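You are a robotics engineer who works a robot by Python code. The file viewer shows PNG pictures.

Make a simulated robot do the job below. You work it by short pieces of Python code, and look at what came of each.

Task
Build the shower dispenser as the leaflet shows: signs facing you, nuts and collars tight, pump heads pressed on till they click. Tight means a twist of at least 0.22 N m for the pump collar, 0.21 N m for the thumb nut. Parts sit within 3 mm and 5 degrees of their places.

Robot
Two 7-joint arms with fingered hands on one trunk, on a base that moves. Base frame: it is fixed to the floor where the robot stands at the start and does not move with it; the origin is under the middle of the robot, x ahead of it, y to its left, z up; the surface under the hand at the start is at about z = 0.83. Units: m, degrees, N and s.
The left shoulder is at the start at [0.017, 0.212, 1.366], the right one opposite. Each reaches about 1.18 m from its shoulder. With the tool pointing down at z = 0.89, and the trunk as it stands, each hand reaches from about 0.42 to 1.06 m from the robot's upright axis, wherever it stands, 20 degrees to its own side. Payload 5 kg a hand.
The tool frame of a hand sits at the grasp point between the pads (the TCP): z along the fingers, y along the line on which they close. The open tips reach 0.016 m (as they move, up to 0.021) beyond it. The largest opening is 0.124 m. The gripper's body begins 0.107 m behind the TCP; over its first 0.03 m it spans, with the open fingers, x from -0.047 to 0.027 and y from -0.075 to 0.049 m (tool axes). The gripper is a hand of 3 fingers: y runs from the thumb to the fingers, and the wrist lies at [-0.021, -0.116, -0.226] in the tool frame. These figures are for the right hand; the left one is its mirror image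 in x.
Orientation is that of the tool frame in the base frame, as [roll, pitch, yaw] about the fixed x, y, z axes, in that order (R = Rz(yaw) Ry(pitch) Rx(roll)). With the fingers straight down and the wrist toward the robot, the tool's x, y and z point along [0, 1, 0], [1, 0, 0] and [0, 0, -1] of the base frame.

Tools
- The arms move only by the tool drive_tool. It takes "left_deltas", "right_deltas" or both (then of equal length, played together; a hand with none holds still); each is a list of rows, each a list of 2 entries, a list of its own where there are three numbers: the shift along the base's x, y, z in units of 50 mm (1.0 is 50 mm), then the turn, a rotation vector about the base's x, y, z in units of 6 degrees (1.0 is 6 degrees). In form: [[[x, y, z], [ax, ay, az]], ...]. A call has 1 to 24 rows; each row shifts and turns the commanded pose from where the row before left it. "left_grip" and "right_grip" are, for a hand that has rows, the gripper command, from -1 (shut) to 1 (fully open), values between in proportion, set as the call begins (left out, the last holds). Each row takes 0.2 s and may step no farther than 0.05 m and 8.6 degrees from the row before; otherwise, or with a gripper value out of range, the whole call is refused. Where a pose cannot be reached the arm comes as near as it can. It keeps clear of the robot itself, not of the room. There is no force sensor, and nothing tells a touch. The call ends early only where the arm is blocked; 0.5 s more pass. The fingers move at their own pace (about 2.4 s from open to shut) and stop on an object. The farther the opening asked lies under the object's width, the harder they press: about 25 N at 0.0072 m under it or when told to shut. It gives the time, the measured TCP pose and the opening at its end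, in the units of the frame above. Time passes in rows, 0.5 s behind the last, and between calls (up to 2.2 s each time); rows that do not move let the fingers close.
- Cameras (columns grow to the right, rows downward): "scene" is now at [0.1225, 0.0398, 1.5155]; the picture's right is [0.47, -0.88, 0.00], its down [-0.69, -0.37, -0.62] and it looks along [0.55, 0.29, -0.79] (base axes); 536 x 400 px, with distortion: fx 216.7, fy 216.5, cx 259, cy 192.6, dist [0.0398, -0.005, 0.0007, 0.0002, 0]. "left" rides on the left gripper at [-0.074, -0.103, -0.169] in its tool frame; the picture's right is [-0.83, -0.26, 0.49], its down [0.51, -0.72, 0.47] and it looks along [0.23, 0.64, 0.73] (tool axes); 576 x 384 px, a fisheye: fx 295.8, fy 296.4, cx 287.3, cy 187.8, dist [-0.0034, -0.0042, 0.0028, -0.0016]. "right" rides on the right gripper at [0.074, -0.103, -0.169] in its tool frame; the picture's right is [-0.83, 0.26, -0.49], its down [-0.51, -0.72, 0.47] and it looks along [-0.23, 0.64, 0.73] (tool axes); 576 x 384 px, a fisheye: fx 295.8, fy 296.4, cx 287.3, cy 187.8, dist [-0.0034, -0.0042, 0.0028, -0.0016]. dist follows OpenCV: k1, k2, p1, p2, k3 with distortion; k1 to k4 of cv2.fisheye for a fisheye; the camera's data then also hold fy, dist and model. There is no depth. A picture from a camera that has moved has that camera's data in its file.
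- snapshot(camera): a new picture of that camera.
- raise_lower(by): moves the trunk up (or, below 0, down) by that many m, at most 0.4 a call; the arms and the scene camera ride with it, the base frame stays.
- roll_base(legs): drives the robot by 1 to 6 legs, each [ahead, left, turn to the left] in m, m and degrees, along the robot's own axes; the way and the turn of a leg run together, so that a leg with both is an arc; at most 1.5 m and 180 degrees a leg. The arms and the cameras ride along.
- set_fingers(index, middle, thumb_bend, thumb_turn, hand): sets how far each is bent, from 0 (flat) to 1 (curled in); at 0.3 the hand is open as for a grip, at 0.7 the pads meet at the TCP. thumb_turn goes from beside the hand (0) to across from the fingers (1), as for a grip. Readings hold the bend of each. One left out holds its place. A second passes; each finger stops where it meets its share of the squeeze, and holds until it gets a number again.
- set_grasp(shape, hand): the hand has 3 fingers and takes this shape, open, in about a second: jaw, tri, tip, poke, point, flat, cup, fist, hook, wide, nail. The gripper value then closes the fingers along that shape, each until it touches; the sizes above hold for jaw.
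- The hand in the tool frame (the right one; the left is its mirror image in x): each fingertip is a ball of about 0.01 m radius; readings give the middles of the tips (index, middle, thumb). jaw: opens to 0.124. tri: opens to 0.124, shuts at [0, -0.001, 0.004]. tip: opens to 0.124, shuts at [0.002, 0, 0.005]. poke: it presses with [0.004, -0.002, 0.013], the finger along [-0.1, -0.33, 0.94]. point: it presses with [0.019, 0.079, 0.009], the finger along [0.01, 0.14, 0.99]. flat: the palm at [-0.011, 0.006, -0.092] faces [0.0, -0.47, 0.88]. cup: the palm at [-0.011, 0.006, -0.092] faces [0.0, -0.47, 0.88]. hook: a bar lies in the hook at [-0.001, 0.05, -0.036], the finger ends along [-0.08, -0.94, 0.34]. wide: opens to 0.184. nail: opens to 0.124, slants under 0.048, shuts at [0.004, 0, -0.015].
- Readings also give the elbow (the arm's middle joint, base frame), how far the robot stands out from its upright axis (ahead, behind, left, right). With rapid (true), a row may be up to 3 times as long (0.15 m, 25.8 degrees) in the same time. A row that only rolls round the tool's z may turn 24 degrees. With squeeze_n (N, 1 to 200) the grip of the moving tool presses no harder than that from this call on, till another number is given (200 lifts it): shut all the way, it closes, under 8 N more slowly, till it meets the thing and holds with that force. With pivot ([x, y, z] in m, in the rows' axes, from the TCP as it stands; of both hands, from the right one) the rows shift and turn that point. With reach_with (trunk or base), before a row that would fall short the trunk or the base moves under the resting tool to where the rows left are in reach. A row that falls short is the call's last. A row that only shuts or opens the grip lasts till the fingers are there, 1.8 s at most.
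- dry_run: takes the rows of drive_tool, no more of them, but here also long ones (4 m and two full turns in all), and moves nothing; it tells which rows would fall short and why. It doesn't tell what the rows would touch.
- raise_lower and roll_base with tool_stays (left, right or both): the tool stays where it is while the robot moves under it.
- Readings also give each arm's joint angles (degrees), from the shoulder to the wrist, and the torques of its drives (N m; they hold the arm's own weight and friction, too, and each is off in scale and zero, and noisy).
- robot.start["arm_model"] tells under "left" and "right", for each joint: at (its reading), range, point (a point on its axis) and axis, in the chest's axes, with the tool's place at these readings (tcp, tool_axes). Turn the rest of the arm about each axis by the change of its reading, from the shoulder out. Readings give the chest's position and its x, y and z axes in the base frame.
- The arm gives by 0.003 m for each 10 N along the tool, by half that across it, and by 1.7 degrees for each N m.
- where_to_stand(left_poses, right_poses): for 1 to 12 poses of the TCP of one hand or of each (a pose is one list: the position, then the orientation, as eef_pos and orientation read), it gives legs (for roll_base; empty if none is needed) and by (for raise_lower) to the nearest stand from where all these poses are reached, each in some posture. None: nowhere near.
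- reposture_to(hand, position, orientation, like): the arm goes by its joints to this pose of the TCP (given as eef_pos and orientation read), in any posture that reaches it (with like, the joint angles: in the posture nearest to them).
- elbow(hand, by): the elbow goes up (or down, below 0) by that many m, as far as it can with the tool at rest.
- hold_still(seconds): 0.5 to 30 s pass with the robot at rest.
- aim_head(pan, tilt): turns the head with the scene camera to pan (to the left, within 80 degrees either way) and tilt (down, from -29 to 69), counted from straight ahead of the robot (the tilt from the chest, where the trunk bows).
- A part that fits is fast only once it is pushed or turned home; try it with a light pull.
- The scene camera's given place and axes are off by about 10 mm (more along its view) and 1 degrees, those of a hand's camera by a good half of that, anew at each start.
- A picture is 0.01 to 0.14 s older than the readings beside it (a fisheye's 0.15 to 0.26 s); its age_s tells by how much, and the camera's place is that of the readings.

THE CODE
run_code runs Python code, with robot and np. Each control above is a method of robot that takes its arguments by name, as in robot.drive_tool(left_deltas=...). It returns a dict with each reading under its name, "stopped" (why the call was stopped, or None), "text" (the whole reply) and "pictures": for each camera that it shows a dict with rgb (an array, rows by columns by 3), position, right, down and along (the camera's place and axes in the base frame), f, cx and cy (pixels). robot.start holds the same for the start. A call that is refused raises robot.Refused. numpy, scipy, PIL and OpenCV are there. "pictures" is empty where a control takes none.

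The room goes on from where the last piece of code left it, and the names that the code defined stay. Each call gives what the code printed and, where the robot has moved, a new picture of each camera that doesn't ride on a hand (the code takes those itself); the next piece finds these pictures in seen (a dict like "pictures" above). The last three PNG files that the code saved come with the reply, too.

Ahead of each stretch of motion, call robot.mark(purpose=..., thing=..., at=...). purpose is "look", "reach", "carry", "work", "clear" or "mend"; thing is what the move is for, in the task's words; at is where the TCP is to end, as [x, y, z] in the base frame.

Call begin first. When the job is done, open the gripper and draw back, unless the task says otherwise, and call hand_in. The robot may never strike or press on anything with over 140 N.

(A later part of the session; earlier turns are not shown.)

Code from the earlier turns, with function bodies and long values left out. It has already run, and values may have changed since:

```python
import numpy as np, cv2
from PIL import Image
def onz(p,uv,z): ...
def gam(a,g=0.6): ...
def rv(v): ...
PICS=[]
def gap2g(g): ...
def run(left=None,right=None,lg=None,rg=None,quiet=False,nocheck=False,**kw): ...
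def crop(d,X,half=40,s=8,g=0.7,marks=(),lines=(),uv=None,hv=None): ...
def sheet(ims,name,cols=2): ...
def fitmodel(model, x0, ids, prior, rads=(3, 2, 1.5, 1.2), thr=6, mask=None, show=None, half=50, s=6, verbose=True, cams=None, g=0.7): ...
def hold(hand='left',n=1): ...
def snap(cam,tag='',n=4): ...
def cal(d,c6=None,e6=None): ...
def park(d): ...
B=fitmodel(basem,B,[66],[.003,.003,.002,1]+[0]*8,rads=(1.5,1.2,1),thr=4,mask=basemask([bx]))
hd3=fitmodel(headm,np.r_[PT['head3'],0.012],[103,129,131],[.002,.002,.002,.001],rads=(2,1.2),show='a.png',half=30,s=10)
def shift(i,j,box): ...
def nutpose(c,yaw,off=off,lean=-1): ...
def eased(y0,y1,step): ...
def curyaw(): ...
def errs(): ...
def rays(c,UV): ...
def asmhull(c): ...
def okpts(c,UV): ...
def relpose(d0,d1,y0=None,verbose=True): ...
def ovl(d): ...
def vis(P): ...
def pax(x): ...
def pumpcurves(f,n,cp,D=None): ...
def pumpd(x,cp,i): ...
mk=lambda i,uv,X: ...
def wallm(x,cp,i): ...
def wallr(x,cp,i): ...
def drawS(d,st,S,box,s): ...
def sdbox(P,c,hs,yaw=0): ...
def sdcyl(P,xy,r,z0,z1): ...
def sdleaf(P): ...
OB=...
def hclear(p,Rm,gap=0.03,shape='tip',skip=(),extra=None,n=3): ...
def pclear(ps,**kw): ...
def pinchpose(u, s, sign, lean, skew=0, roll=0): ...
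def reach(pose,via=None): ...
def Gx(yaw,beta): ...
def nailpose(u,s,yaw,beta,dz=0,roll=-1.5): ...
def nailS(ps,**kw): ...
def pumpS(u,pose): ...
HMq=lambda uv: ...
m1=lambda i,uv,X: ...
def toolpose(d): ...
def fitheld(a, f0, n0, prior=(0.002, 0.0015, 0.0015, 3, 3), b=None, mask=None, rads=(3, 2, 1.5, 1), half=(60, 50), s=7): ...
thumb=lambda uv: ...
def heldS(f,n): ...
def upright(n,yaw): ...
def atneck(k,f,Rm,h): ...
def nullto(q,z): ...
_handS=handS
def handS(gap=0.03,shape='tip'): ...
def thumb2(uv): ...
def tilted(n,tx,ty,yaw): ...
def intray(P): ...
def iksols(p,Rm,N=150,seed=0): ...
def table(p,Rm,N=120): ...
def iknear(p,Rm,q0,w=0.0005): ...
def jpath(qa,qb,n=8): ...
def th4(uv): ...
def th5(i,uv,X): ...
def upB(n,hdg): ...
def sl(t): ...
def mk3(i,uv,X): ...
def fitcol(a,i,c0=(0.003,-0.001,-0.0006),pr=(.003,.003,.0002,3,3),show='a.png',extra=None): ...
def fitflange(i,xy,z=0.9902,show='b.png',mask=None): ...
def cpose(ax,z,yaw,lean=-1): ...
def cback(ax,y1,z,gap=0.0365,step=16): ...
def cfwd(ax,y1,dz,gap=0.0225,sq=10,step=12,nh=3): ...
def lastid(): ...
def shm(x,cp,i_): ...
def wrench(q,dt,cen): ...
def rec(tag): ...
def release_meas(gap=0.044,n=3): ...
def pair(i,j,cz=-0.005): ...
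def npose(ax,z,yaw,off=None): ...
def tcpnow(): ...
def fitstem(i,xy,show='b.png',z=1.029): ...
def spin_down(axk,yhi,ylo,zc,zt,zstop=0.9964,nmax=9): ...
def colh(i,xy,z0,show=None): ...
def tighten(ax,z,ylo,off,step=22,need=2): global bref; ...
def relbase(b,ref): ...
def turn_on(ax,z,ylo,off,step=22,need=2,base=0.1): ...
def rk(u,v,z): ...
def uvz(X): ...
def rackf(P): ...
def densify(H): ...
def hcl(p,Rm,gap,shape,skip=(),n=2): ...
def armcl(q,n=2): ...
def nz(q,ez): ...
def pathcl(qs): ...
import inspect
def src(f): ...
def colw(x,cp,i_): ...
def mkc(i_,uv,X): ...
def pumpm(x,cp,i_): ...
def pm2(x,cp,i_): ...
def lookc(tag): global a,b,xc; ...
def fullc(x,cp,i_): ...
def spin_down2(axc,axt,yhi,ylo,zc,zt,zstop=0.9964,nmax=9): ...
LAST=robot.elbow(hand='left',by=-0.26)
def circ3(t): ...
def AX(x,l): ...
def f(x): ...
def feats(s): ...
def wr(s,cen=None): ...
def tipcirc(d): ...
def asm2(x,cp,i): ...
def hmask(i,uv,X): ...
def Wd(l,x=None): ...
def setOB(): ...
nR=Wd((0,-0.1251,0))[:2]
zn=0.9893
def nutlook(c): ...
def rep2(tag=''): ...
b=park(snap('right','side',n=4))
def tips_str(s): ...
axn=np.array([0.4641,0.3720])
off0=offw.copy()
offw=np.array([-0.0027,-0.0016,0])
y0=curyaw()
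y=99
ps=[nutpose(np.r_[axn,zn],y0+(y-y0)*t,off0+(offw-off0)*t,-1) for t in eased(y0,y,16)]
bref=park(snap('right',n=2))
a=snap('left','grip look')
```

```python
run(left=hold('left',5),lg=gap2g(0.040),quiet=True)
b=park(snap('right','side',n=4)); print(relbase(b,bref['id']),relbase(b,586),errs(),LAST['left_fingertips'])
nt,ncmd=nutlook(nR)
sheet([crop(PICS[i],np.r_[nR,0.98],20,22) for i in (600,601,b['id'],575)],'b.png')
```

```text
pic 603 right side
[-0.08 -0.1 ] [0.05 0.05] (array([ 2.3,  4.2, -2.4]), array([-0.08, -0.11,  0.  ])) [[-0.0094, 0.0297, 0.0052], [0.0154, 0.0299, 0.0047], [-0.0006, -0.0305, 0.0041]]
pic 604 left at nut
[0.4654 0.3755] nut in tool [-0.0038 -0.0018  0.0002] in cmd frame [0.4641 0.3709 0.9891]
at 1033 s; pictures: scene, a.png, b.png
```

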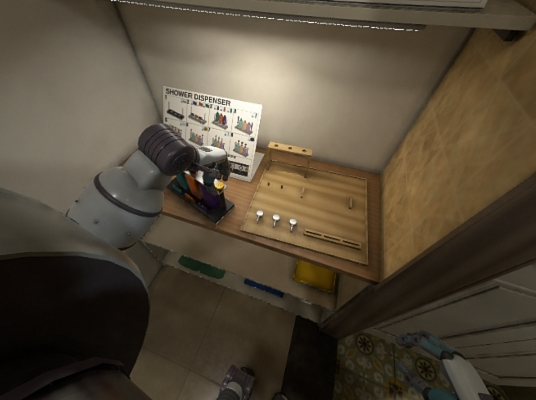

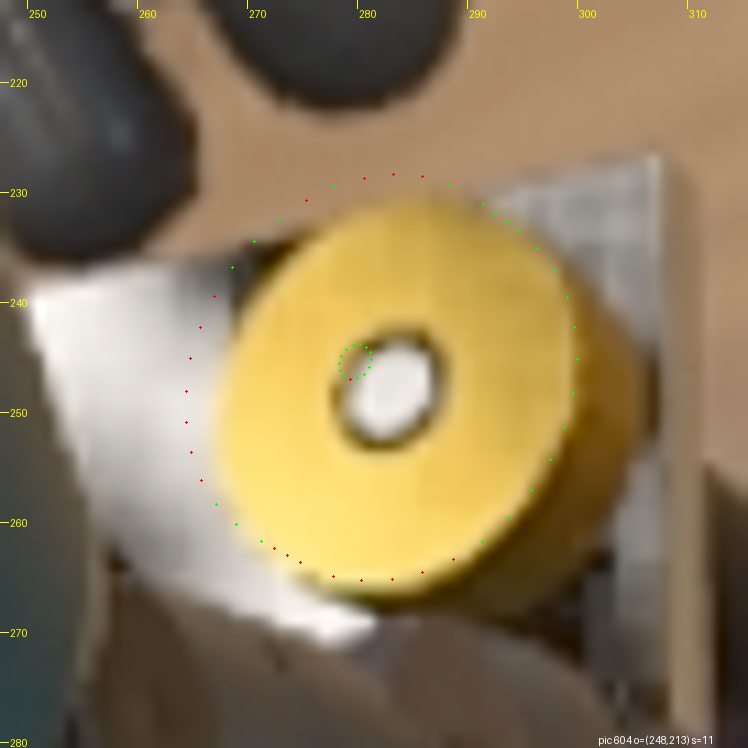

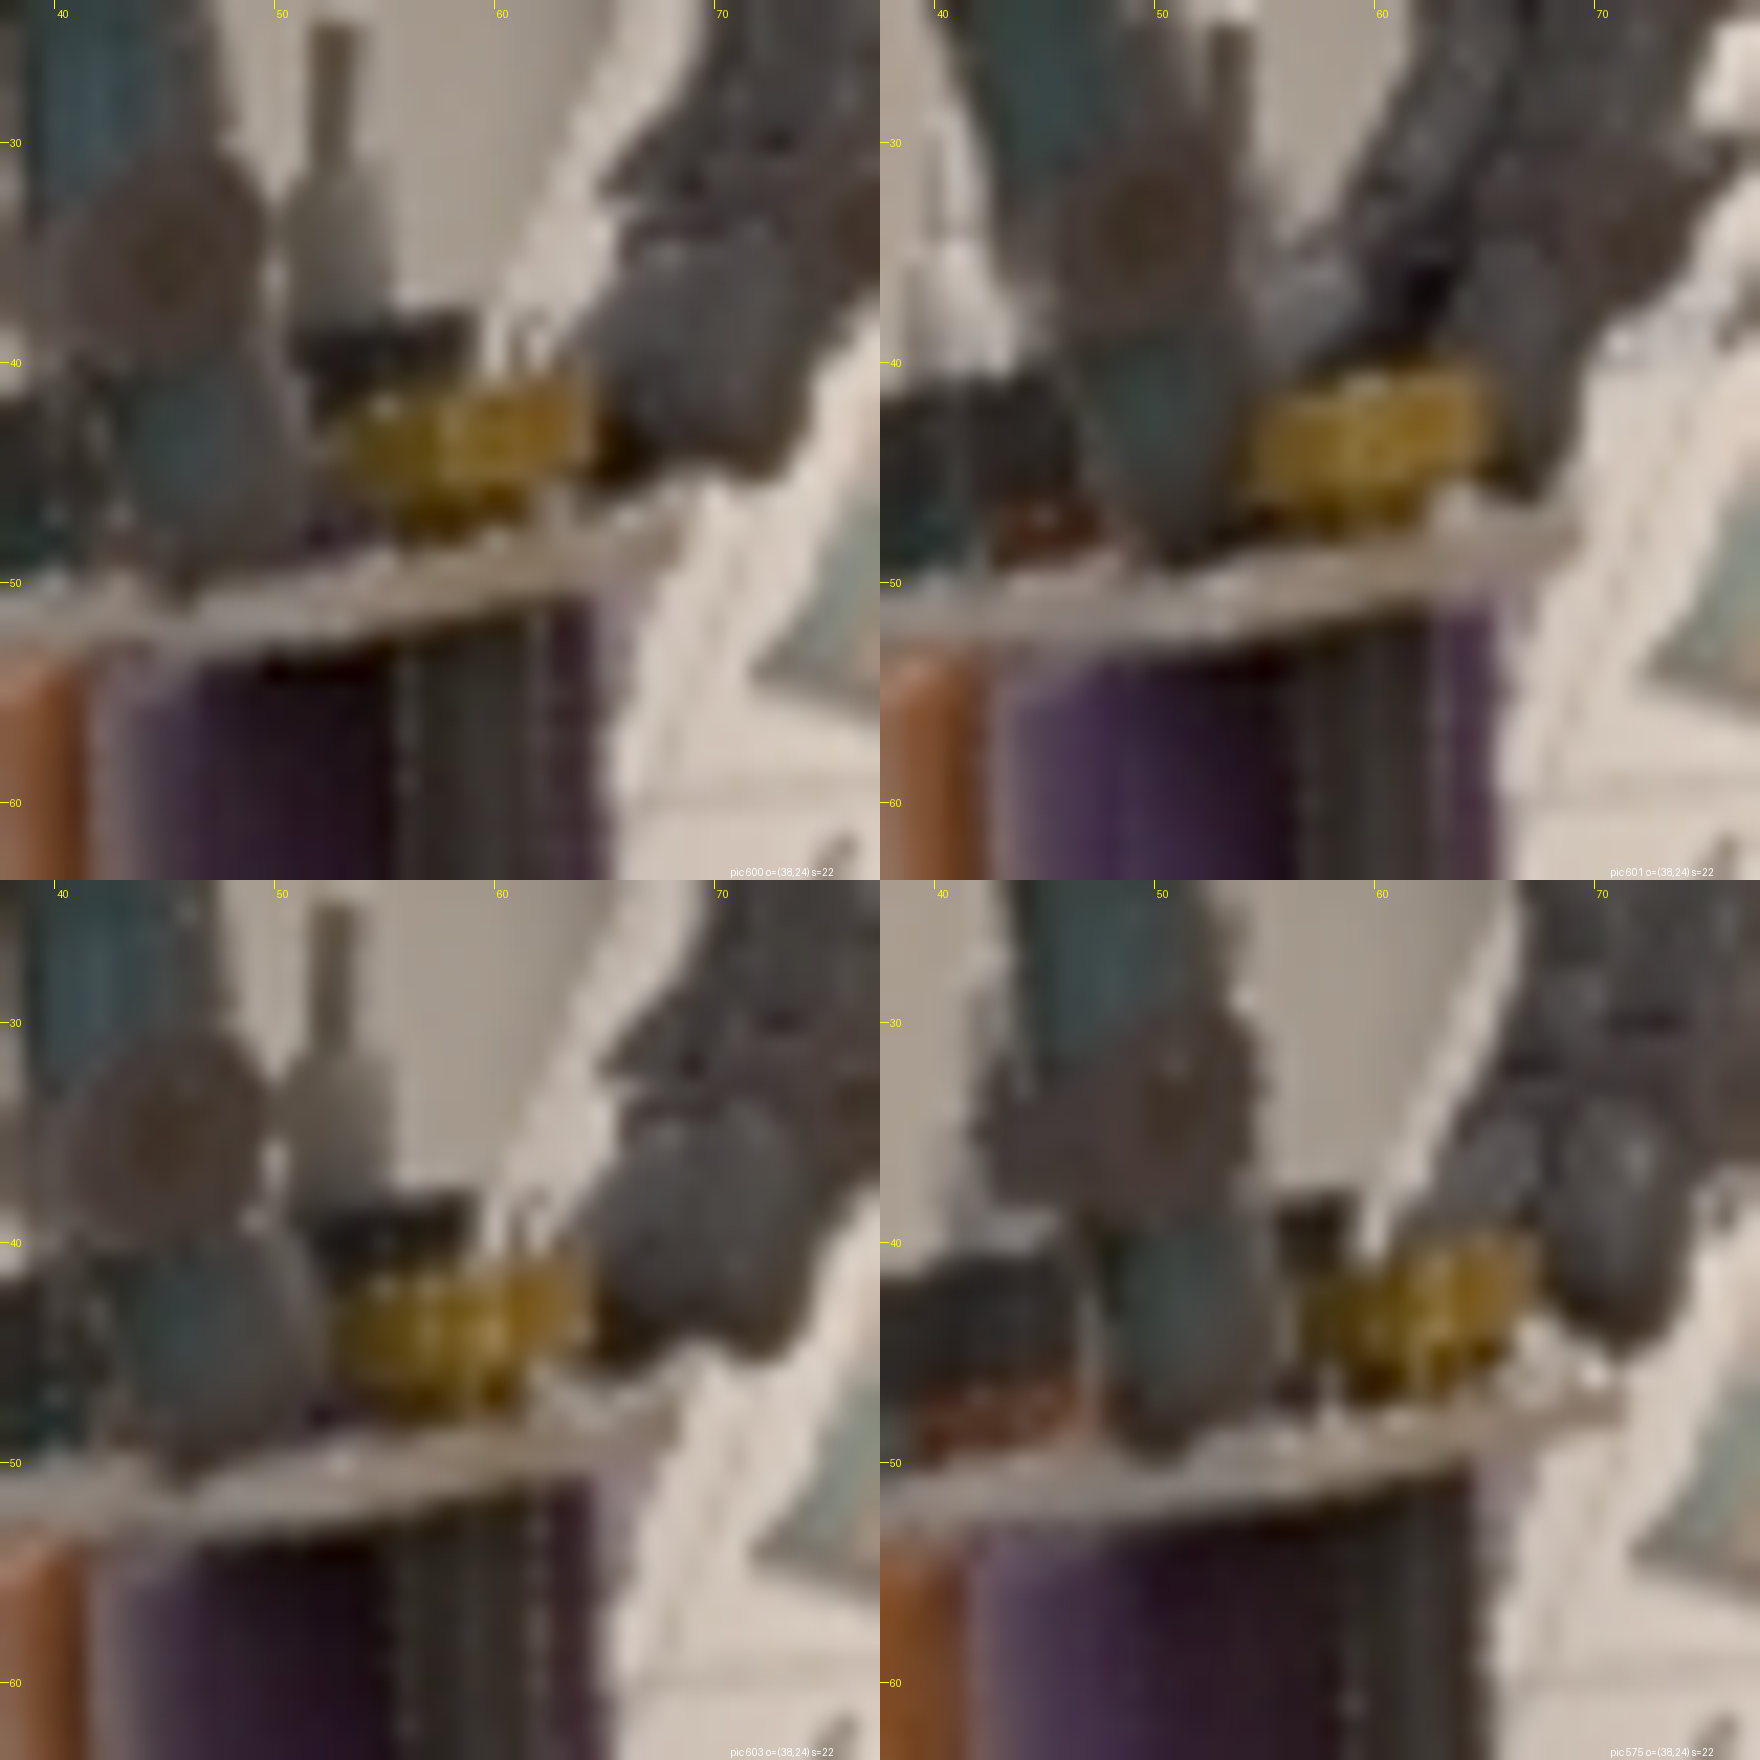

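```python
relpose(PICS[599],PICS[604]); relpose(PICS[599],PICS[602])
for i in (585,591,596,598,599,602,604,449,456,457):
    s=PICS[i]['st']; print(i,s['left_eef_pos'],s['left_orientation'],s['left_joint angles'],s['left_joint torques'])
a=snap('left','again')
sheet([Image.fromarray(gam(PICS[i]['rgb'],0.7)).resize((960,640),Image.BICUBIC) for i in (599,604)],'a.png')
print(shift(599,604,(380,60,470,200)),shift(599,604,(290,280,400,380)))
```

```text
599 -> 604 mm [-0.13 -0.08 -0.94] deg [ 0.3  -0.31  0.  ] sd 0.044 {'leaf': 18, 'floor': 2, 'tray': 66} med 0.05
599 -> 602 mm [1.19 6.41 0.02] deg [ 0.34 -0.15  0.02] sd 0.049 {'leaf': 20, 'floor': 1, 'tray': 65} med 0.05
585 [0.4659, 0.3779, 0.9865] [179.1, -0.2, 94.9] [-0.8, 37.5, 13.6, 137.2, 31.5, -88.0, 22.5] [10.32, 18.15, 10.07, 9.83, -0.35, 1.04, 0.2]
591 [0.463, 0.3731, 0.9869] [179.1, 0.0, 74.3] [-2.7, 42.4, 16.5, 133.5, 49.0, -80.5, 4.5] [14.08, 22.02, 13.93, 7.48, -1.32, 2.59, 0.09]
596 [0.4609, 0.3708, 0.9861] [178.7, 0.3, 53.3] [-2.8, 47.7, 16.7, 128.3, 66.5, -76.7, -16.2] [15.55, 25.73, 17.66, 4.57, -2.07, 2.0, -0.42]
598 [0.4639, 0.3747, 0.9865] [178.7, 0.1, 53.0] [-2.6, 47.9, 16.7, 127.9, 66.7, -76.7, -16.6] [11.67, 23.62, 12.97, 8.55, 0.58, 0.9, 0.22]
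599 [0.4666, 0.3794, 0.9866] [179.0, 0.4, 98.9] [-0.4, 36.9, 13.0, 137.6, 28.9, -89.5, 26.2] [11.18, 18.63, 9.73, 9.91, -0.41, 0.82, 0.17]
602 [0.4654, 0.3828, 0.9875] [178.9, 0.1, 98.9] [-0.5, 37.1, 13.2, 137.6, 28.9, -89.4, 26.0] [10.5, 14.85, 4.67, 10.49, 2.82, 2.28, 1.06]
604 [0.4676, 0.3791, 0.9869] [178.9, 0.1, 99.0] [-0.4, 36.9, 12.8, 137.6, 28.6, -89.5, 26.2] [10.43, 18.29, 9.98, 9.92, -0.31, 0.94, 0.21]
449 [0.4819, 0.6428, 0.9863] [179.1, 0.2, 122.4] [-9.0, 49.4, 30.7, 116.5, 36.0, -78.4, 33.2] [10.15, 29.3, 15.01, 8.69, -0.43, 0.93, 0.2]
456 [0.4837, 0.6459, 0.9865] [178.3, -0.4, 69.5] [-13.4, 57.3, 34.3, 102.7, 79.6, -67.7, -28.9] [7.22, 28.83, 12.17, 11.67, 3.25, -0.98, 0.34]
457 [0.4815, 0.6406, 0.9866] [178.8, 0.2, 68.3] [-13.2, 57.6, 33.9, 102.5, 80.5, -68.3, -29.6] [10.5, 32.66, 16.63, 7.04, 0.78, 0.83, 0.25]
pic 605 left again
[ 0.392  -0.1975] [0.1757 0.7213]
at 1033 s; pictures: a.png
```

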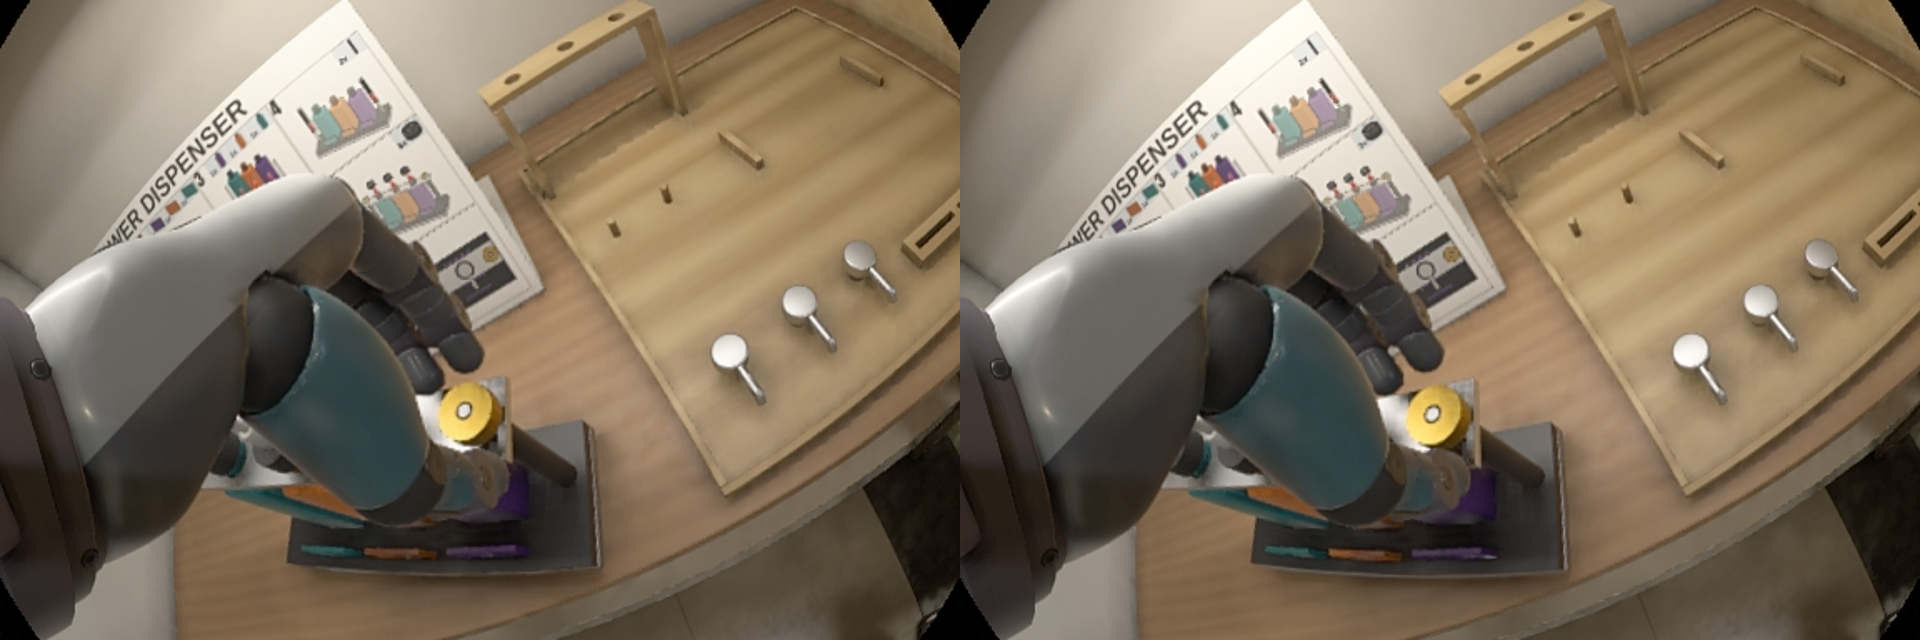

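```python
nR=onz(cal(PICS[605]),(282.8,247.8),0.987)[:2]; print(nR)
nt,ncmd=nutlook(nR)
axn=ncmd[:2].copy(); offw=np.array([0.0,-0.0014,0]); zn=0.9904; y=99
run(left=[npose(axn,zn,y,offw)]*3)
nt,ncmd=nutlook(nR)
```

```text
[0.4627 0.3734]
pic 606 left at nut
[0.4626 0.3732] nut in tool [-0.0056 -0.005   0.0001] in cmd frame [0.4612 0.3686 0.9891]
left t 1033.6 pos [0.4635 0.3731 0.9886] err mm [ 0.9  4.3 -1.8] ori [178.9, 0.1, 99.0] err [-0.08 -0.11  0.  ] gap 0.0406 elbow [-0.0167, 0.5057, 0.9894]
pic 607 left at nut
[0.4621 0.3733] nut in tool [ 0.     -0.0013  0.0011] in cmd frame [0.4613 0.3687 0.9893]
at 1034 s; pictures: scene, a.png
```

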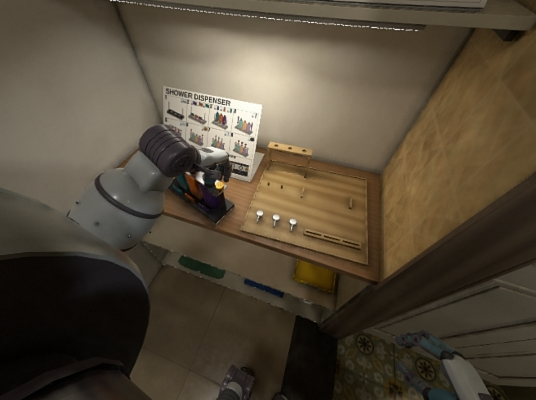

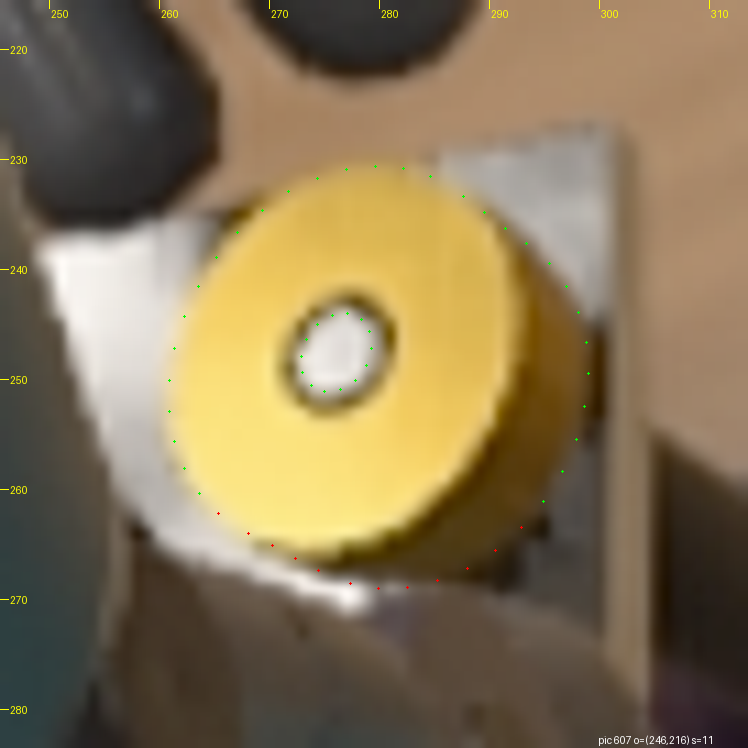

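```python
bref=park(snap('right',n=2))
run(left=hold('left',6),lg=gap2g(0.003),squeeze_n=200,quiet=True)
w,c3,bm=rep2('grip'); print(LAST['left_bend'])
a=snap('left','grip look'); sheet([crop(a,None,40,10,uv=(272,240))],'a.png')
```

```text
pic 608 right 
pic 609 right side
grip yaw 99 lag 0.0 [ 0.4  4.5 -2.2] Ft [0.2 3.  0. ] Mz 0.06 [ 1.9 -1.6 20.9] [[-7.8, 16.9], [16.3, 13.5], [-0.4, -22.4]] 0.0169 [0.01 0.07]
[0.66, 0.68, 0.63, 1.0]
pic 610 left grip look
at 1036 s; pictures: scene, a.png
```

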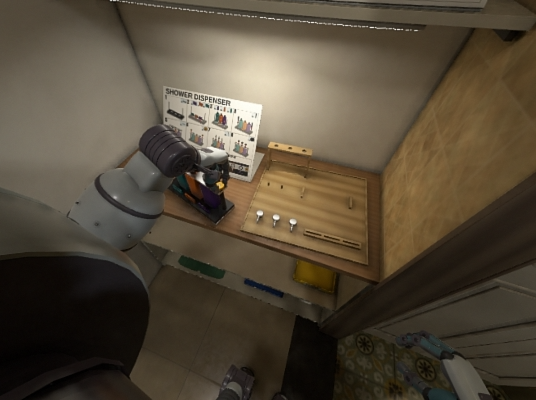

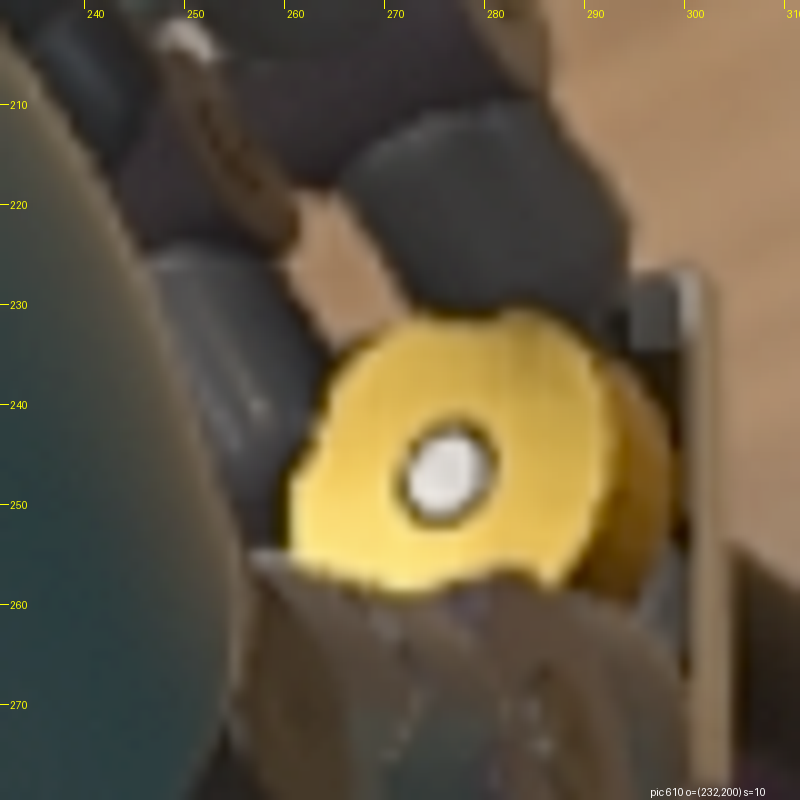

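```python
offw=np.array([0.001,-0.0008,0]); hist=[]
for k in range(6):
    run(left=[npose(axn,zn,y-4,offw),npose(axn,zn,y-8,offw)],quiet=True); y-=8
    w,c3,bm=rep2(); hist.append(w[5]); th=LAST['left_fingertips'][2][0]
    if w[5]<-0.36 or np.linalg.norm(w[:2])>8.5 or np.abs(bm).max()>0.6 or th<-0.0062 or th>0.002: break
a=snap('left','grip look'); sheet([crop(a,None,40,10,uv=(272,240))],'a.png')
```

```text
pic 611 right side
 yaw 91 lag 0.3 [ 0.7  5.7 -2.6] Ft [-3.1  1.9 -0. ] Mz -0.01 [ 1.9 -1.5 20.8] [[-7.8, 16.9], [16.3, 13.5], [-2.0, -22.0]] 0.0163 [0.02 0.09]
pic 612 right side
 yaw 83 lag 0.5 [ 0.6  5.7 -2.5] Ft [-4.2  2.2  0. ] Mz -0.17 [ 0.3 -1.2 20.7] [[-8.7, 17.5], [15.7, 12.7], [-2.3, -21.7]] 0.0167 [-0.    0.08]
pic 613 right side
 yaw 75 lag 0.3 [ 0.8  5.6 -2.5] Ft [-4.3  1.5  0. ] Mz -0.24 [ 0.3 -1.2 20.7] [[-8.7, 17.5], [15.7, 12.7], [-2.3, -21.7]] 0.0165 [0.02 0.02]
pic 614 right side
 yaw 67 lag 0.7 [ 1.4  4.9 -3.3] Ft [-3.   0.2 -0. ] Mz -0.38 [ 1.4 -1.  21.1] [[-8.7, 17.5], [16.1, 14.1], [-2.3, -21.7]] 0.0164 [-0.06 -0.06]
pic 615 left grip look
at 1039 s; pictures: scene, a.png
```

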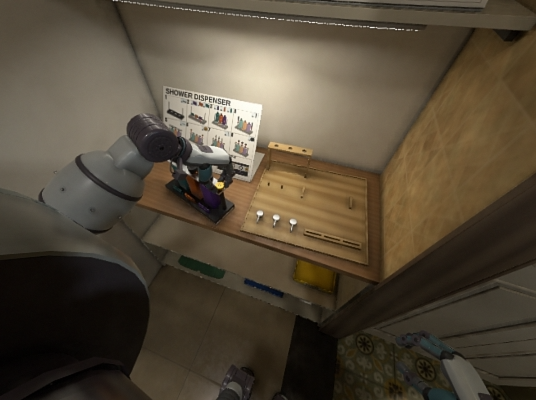

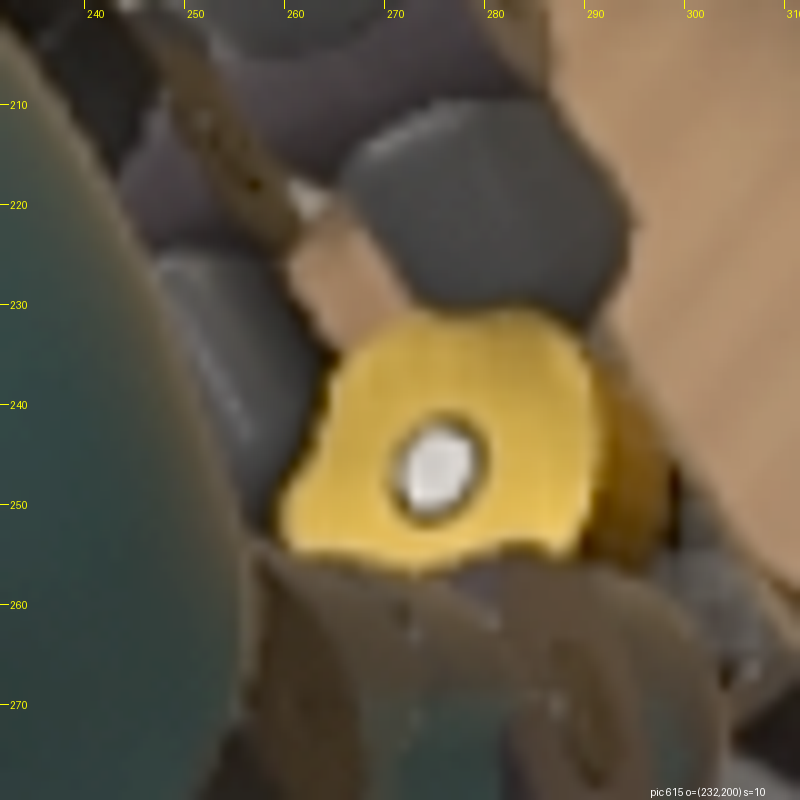

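```python
a0,a1=release_meas(0.042,n=4); pair(a0['id'],a1['id'])
relpose(a1,a0)
b=park(snap('right','side',n=4)); print(relbase(b,bref['id']))
x=fitmodel(asm2,np.r_[0.4825,0.4965,-9,0],[a1['id']],[.003,.003,1,.001],mask=lambda i,uv,X:hmask(i,uv,X)&~((uv[:,0]<310)&(uv[:,1]>258)&(uv[:,0]>235)&(uv[:,1]<312)),rads=(4,3,2,1.5,1),thr=3,show='a.png',half=(130,80),s=7)
```

```text
pic 616 left loaded
pic 617 left unloaded
ori [178.7  -0.3  67.7] [178.8  -0.2  67. ] dp [-0.2 -0.6  0.1] dq [ 0.1  0.2  0.  -0.3  0.8  0.2 -0.7]
dtq [-1.24 -1.67 -2.2   0.62  0.88  0.03 -0.16] Fx,Fy,Mz [-0.9  -2.64 -0.37]
616 617 dt [-1.24 -1.67 -2.2   0.62  0.88  0.03 -0.16] dq [-0.1 -0.2  0.   0.3 -0.8 -0.2  0.7] 
    F [ 0.  -3.2 -2.1] M [-0.   -0.   -0.37] sdMz 0.13
617 -> 616 mm [-0.29  0.67  0.44] deg [ 0.13 -0.09  2.31] sd 0.025 {'floor': 89, 'tray': 65} med 0.05
pic 618 right side
[ 0.02 -0.  ]
fit [ 0.4847  0.4981 -9.0967 -0.0017] 
 sd [0.0005 0.0005 0.1549 0.0005] n [78] med px 0.4
at 1041 s; pictures: scene, a.png
```

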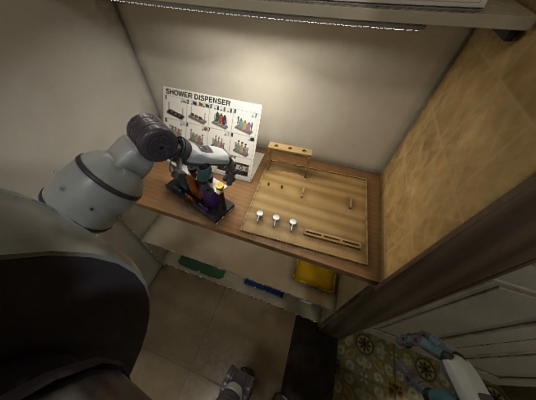

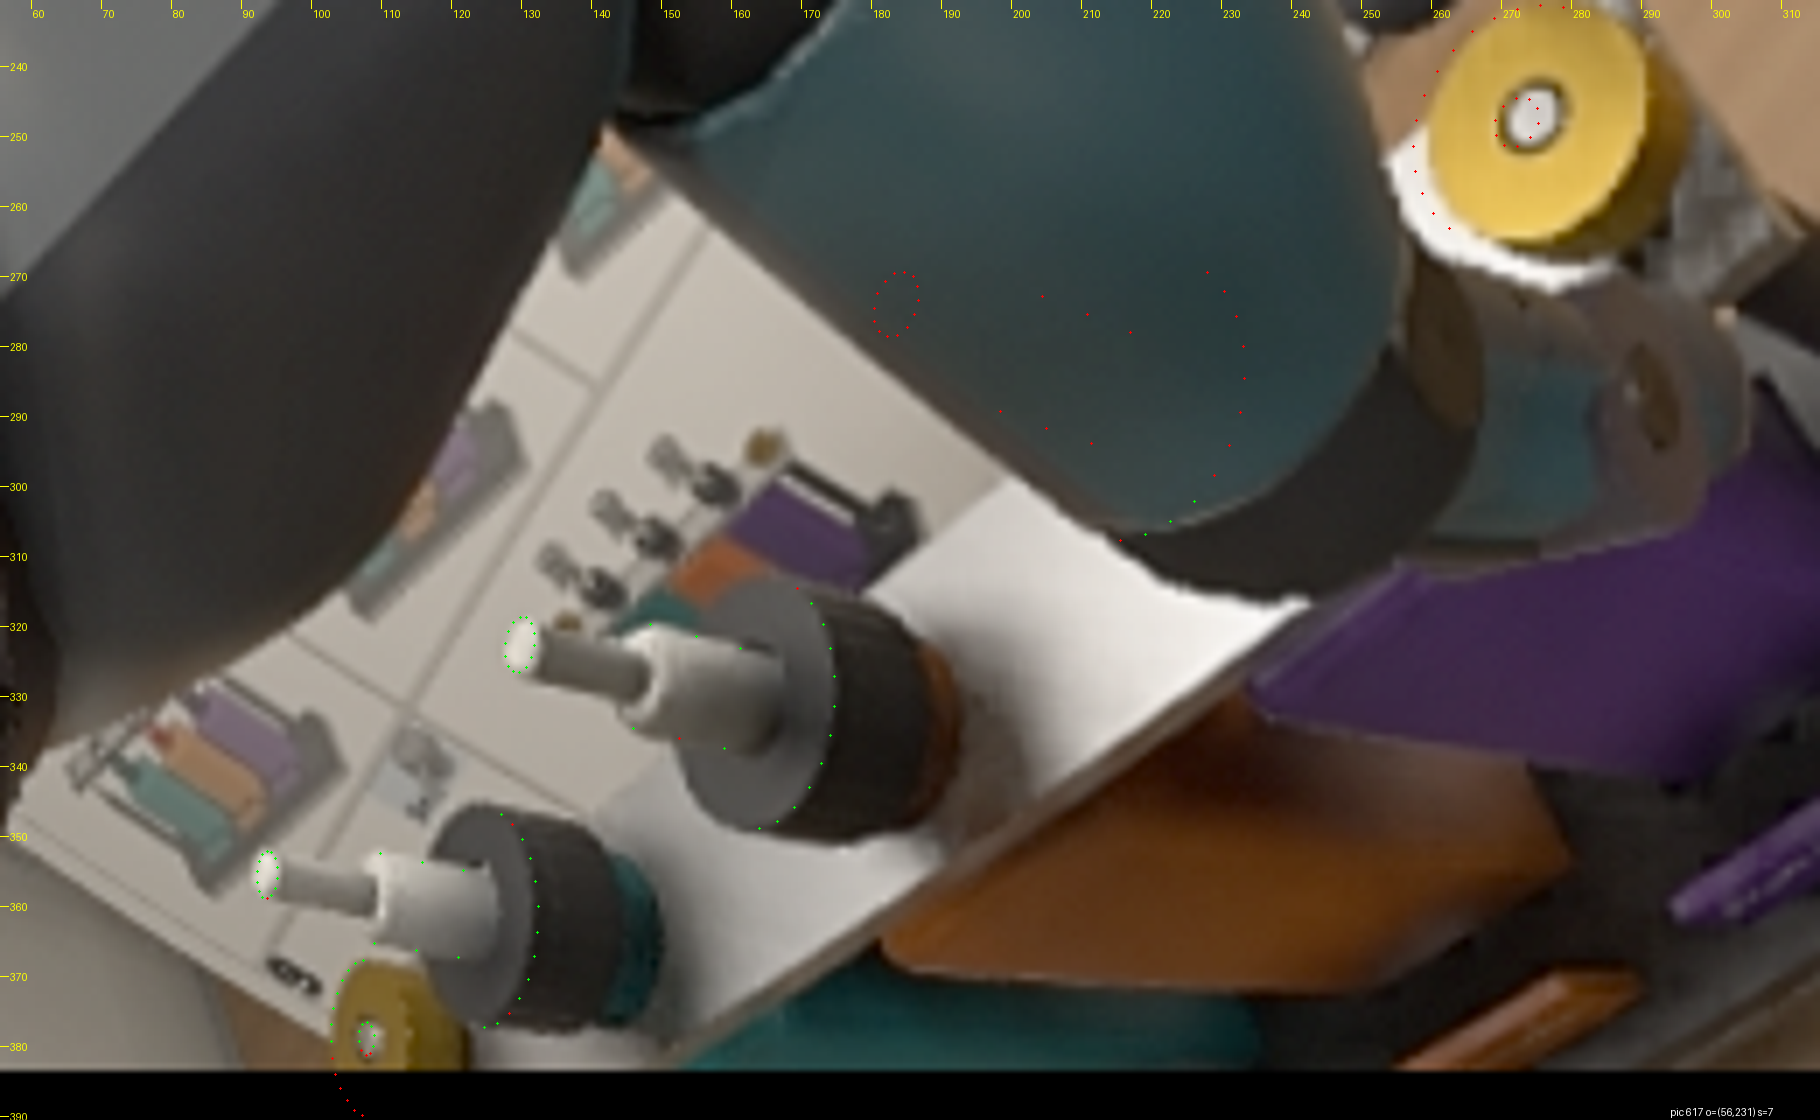

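```python
c=cal(PICS[607])
sheet([crop(PICS[607],None,50,9,uv=(440,265)),crop(PICS[607],None,50,9,uv=(490,180)),crop(PICS[607],None,50,9,uv=(345,300)),crop(PICS[607],None,50,9,uv=(340,150))],'a.png')
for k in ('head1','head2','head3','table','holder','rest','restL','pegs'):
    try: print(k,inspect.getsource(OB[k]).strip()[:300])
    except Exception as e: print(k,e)
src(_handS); print(hd3)
```

```text
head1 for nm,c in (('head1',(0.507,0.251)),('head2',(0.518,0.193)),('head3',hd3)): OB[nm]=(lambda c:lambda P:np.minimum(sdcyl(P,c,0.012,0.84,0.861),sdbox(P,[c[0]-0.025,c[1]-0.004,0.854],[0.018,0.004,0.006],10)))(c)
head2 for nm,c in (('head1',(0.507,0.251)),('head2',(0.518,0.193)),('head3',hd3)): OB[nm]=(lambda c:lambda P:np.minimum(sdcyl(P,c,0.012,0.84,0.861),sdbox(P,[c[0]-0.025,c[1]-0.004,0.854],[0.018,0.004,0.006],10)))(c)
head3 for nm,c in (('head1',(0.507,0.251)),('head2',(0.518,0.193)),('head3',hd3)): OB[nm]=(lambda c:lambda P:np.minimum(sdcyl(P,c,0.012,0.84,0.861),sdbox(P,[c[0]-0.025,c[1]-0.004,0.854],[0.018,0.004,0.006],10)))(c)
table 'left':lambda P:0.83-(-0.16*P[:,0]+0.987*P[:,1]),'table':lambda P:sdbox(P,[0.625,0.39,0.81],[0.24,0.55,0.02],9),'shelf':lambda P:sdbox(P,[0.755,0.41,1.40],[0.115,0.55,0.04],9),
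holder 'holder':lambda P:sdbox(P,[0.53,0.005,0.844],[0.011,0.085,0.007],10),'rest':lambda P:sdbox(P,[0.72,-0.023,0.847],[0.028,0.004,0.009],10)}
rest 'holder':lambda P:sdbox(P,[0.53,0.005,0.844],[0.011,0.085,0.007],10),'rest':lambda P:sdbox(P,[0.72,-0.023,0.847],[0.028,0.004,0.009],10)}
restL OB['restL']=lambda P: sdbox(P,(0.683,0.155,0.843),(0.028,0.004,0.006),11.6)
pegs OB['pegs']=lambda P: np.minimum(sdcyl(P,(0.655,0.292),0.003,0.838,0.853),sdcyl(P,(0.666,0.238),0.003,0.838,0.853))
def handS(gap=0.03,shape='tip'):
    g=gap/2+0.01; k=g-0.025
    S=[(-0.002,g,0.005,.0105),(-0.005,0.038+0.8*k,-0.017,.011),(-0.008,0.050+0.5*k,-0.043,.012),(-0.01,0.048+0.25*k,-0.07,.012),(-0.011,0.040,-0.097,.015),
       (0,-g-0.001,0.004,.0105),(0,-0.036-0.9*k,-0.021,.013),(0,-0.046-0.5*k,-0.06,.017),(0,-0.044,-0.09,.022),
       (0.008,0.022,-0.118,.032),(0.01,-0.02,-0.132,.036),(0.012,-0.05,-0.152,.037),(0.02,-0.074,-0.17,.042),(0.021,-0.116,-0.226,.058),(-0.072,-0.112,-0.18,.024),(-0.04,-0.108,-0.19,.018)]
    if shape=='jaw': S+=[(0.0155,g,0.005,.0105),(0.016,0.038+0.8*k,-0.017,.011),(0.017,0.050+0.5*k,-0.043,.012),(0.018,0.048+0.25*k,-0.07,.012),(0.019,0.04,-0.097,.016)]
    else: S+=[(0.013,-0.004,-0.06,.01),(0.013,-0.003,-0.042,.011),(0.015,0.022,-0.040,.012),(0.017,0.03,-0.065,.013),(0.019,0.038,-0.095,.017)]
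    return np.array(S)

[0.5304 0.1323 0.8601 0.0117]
at 1041 s; pictures: a.png
```

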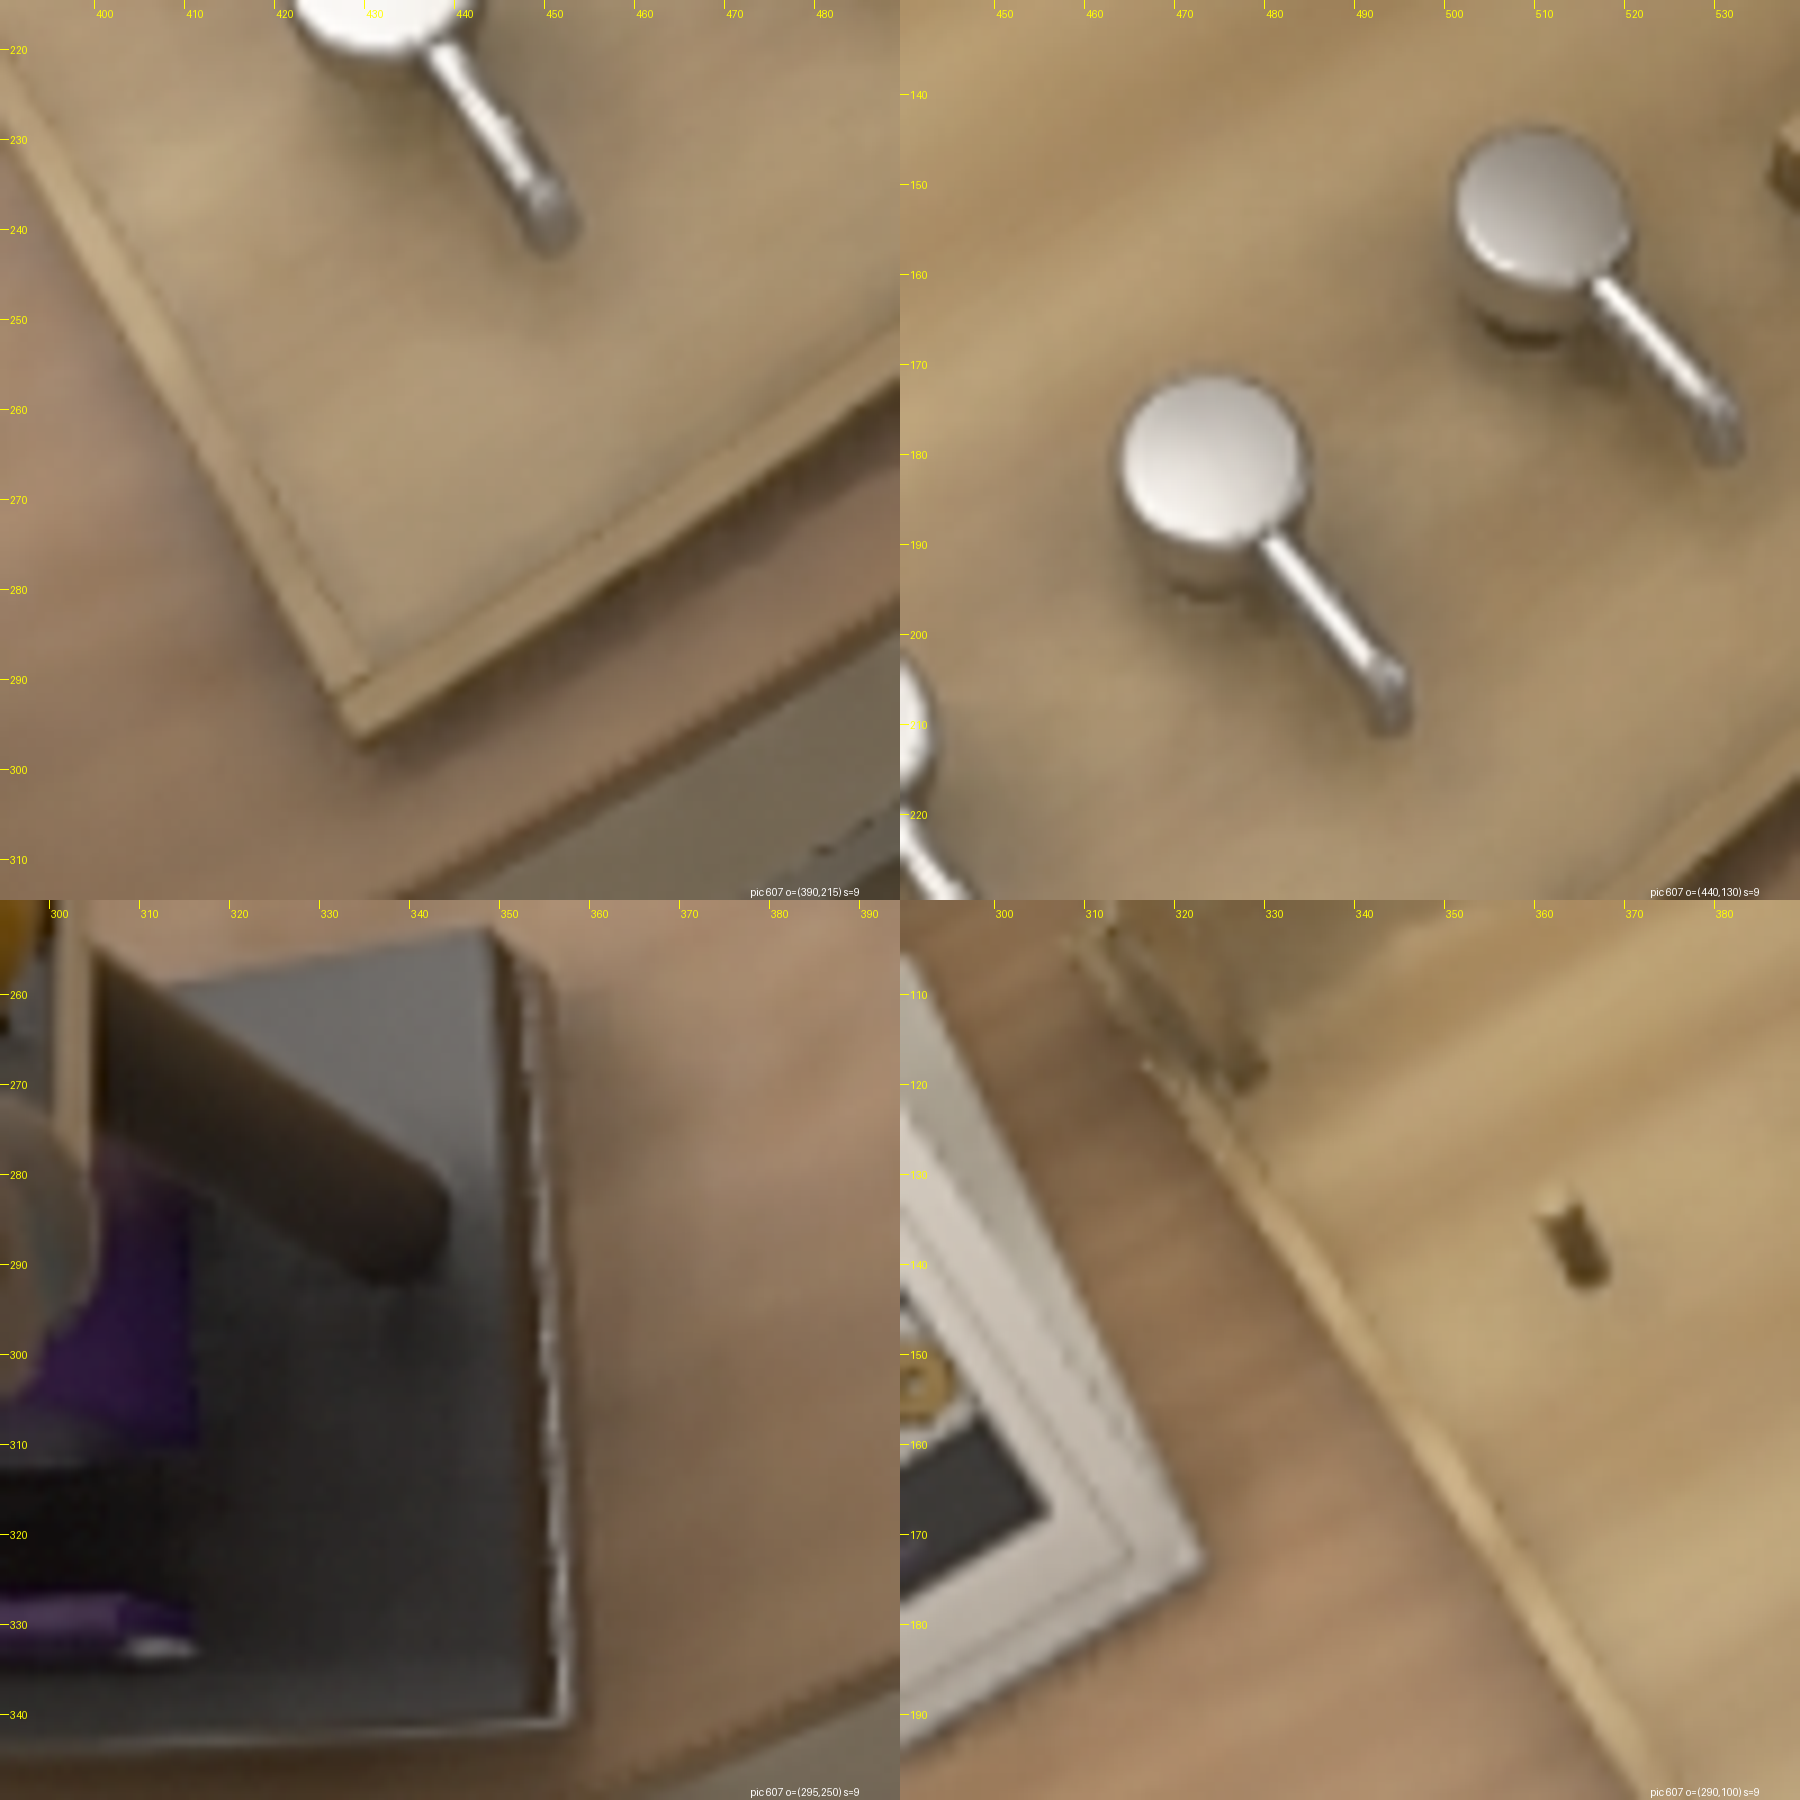

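```python
T1=onz(c,(429,296.5),0.8415); T2=onz(c,(368,197),0.8415); print('tray',T1,T2)
cBR=onz(c,(348.7,253),0.8575); cFR=onz(c,(352.3,340),0.8575); print('corners',cBR,cFR)
yw=np.degrees(np.arctan2(*(cBR-cFR)[1::-1])); print(yw)
A2=np.array([0.4832,0.4968,-9.4]); setOB(); print(Wd((B[6]+B[5]/2,-B[4]/2,0)),Wd((B[6]-B[5]/2,-B[4]/2,0)),Wd((0,-0.1251,0)))
ty=np.degrees(np.arctan2(*(T2-T1)[1::-1])); tc=T1+rv([0,0,ty])@[0.2,-0.2,0]; tc[2]=0.8355
OB['tray']=lambda P:sdbox(P,tc,[0.2,0.2,0.006],ty)
OB['table']=lambda P:sdbox(P,[0.625,0.39,0.81],[0.24,0.55,0.02],9)
res=[]
gp=0.006; S0=handS(gp,'jaw')
for yaw in range(40,131,10):
  for be in range(0,50,5):
    for al in (-20,-10,0,10,20):
        Rm=Gx(yaw,-be)@rv([al,0,0])
        nrm=rv([0,0,A2[2]])@[0,1,0]
        k=max((0,5,16),key=lambda k:(Rm@S0[k,:3])@nrm)
        tipw=Wd((0.029,-0.1388-0.0105-0.004,0.8525))
        p=tipw-Rm@S0[k,:3]
        cl=hclear(p,Rm,gap=gp,shape='jaw',n=6,skip=('base',))
        P=p+S0[:,:3]@Rm.T; db=OB['base'](P)-S0[:,3]; db[k]=1
        res.append((min(cl[0][0],db.min()-0.001),yaw,be,al,k,cl[:3],round(db.min(),4)))
res.sort(key=lambda r:-r[0])
for r in res[:12]: print(r)
```

```text
tray [0.4224 0.2841 0.8415] [0.5648 0.3158 0.8415]
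corners [0.4955 0.3538 0.8575] [0.3998 0.3699 0.8575]
-9.554624343300306
[0.4973 0.3538 0.    ] [0.4005 0.3698 0.    ] [0.4628 0.3734 0.    ]
(np.float64(0.010478181483601912), 60, 45, -10, 5, [(0.0105, 'bottles', 5), (0.012, 'table', 5), (0.0132, 'tray', 0)], np.float64(0.0115))
(0.0103, 70, 5, 20, 16, [(0.0103, 'plate', 10), (0.0105, 'bottles', 16), (0.0105, 'table', 0)], np.float64(0.012))
(0.01, 50, 35, 0, 5, [(0.01, 'table', 0), (0.0105, 'bottles', 5), (0.0108, 'tray', 0)], np.float64(0.0114))
(np.float64(0.00998382964863067), 50, 30, 0, 5, [(0.0101, 'table', 0), (0.0105, 'bottles', 5), (0.0108, 'tray', 0)], np.float64(0.011))
(np.float64(0.009921928733615425), 60, 40, -10, 5, [(0.0105, 'bottles', 5), (0.012, 'table', 5), (0.0135, 'tray', 0)], np.float64(0.0109))
(0.0099, 50, 40, 0, 5, [(0.0099, 'table', 0), (0.0105, 'bottles', 5), (0.0109, 'tray', 0)], np.float64(0.0118))
(0.0099, 50, 45, 0, 5, [(0.0099, 'head1', 2), (0.0099, 'table', 0), (0.0105, 'bottles', 5)], np.float64(0.0122))
(np.float64(0.009548646840463776), 50, 25, 0, 5, [(0.0097, 'bottles', 6), (0.0102, 'table', 0), (0.0108, 'tray', 0)], np.float64(0.0105))
(0.009, 70, 10, 20, 16, [(0.009, 'table', 0), (0.0105, 'bottles', 16), (0.0139, 'tray', 1)], np.float64(0.0128))
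(0.009, 80, 10, 10, 16, [(0.009, 'table', 0), (0.0105, 'bottles', 16), (0.012, 'nutR', 10)], np.float64(0.0113))
(0.009, 80, 10, 20, 16, [(0.009, 'table', 0), (0.0105, 'bottles', 16), (0.0145, 'tray', 1)], np.float64(0.0104))
(0.009, 90, 10, 0, 16, [(0.009, 'table', 0), (0.0105, 'bottles', 16), (0.013, 'nutR', 10)], np.float64(0.0109))
at 1041 s; pictures: none, as the robot has not moved
```

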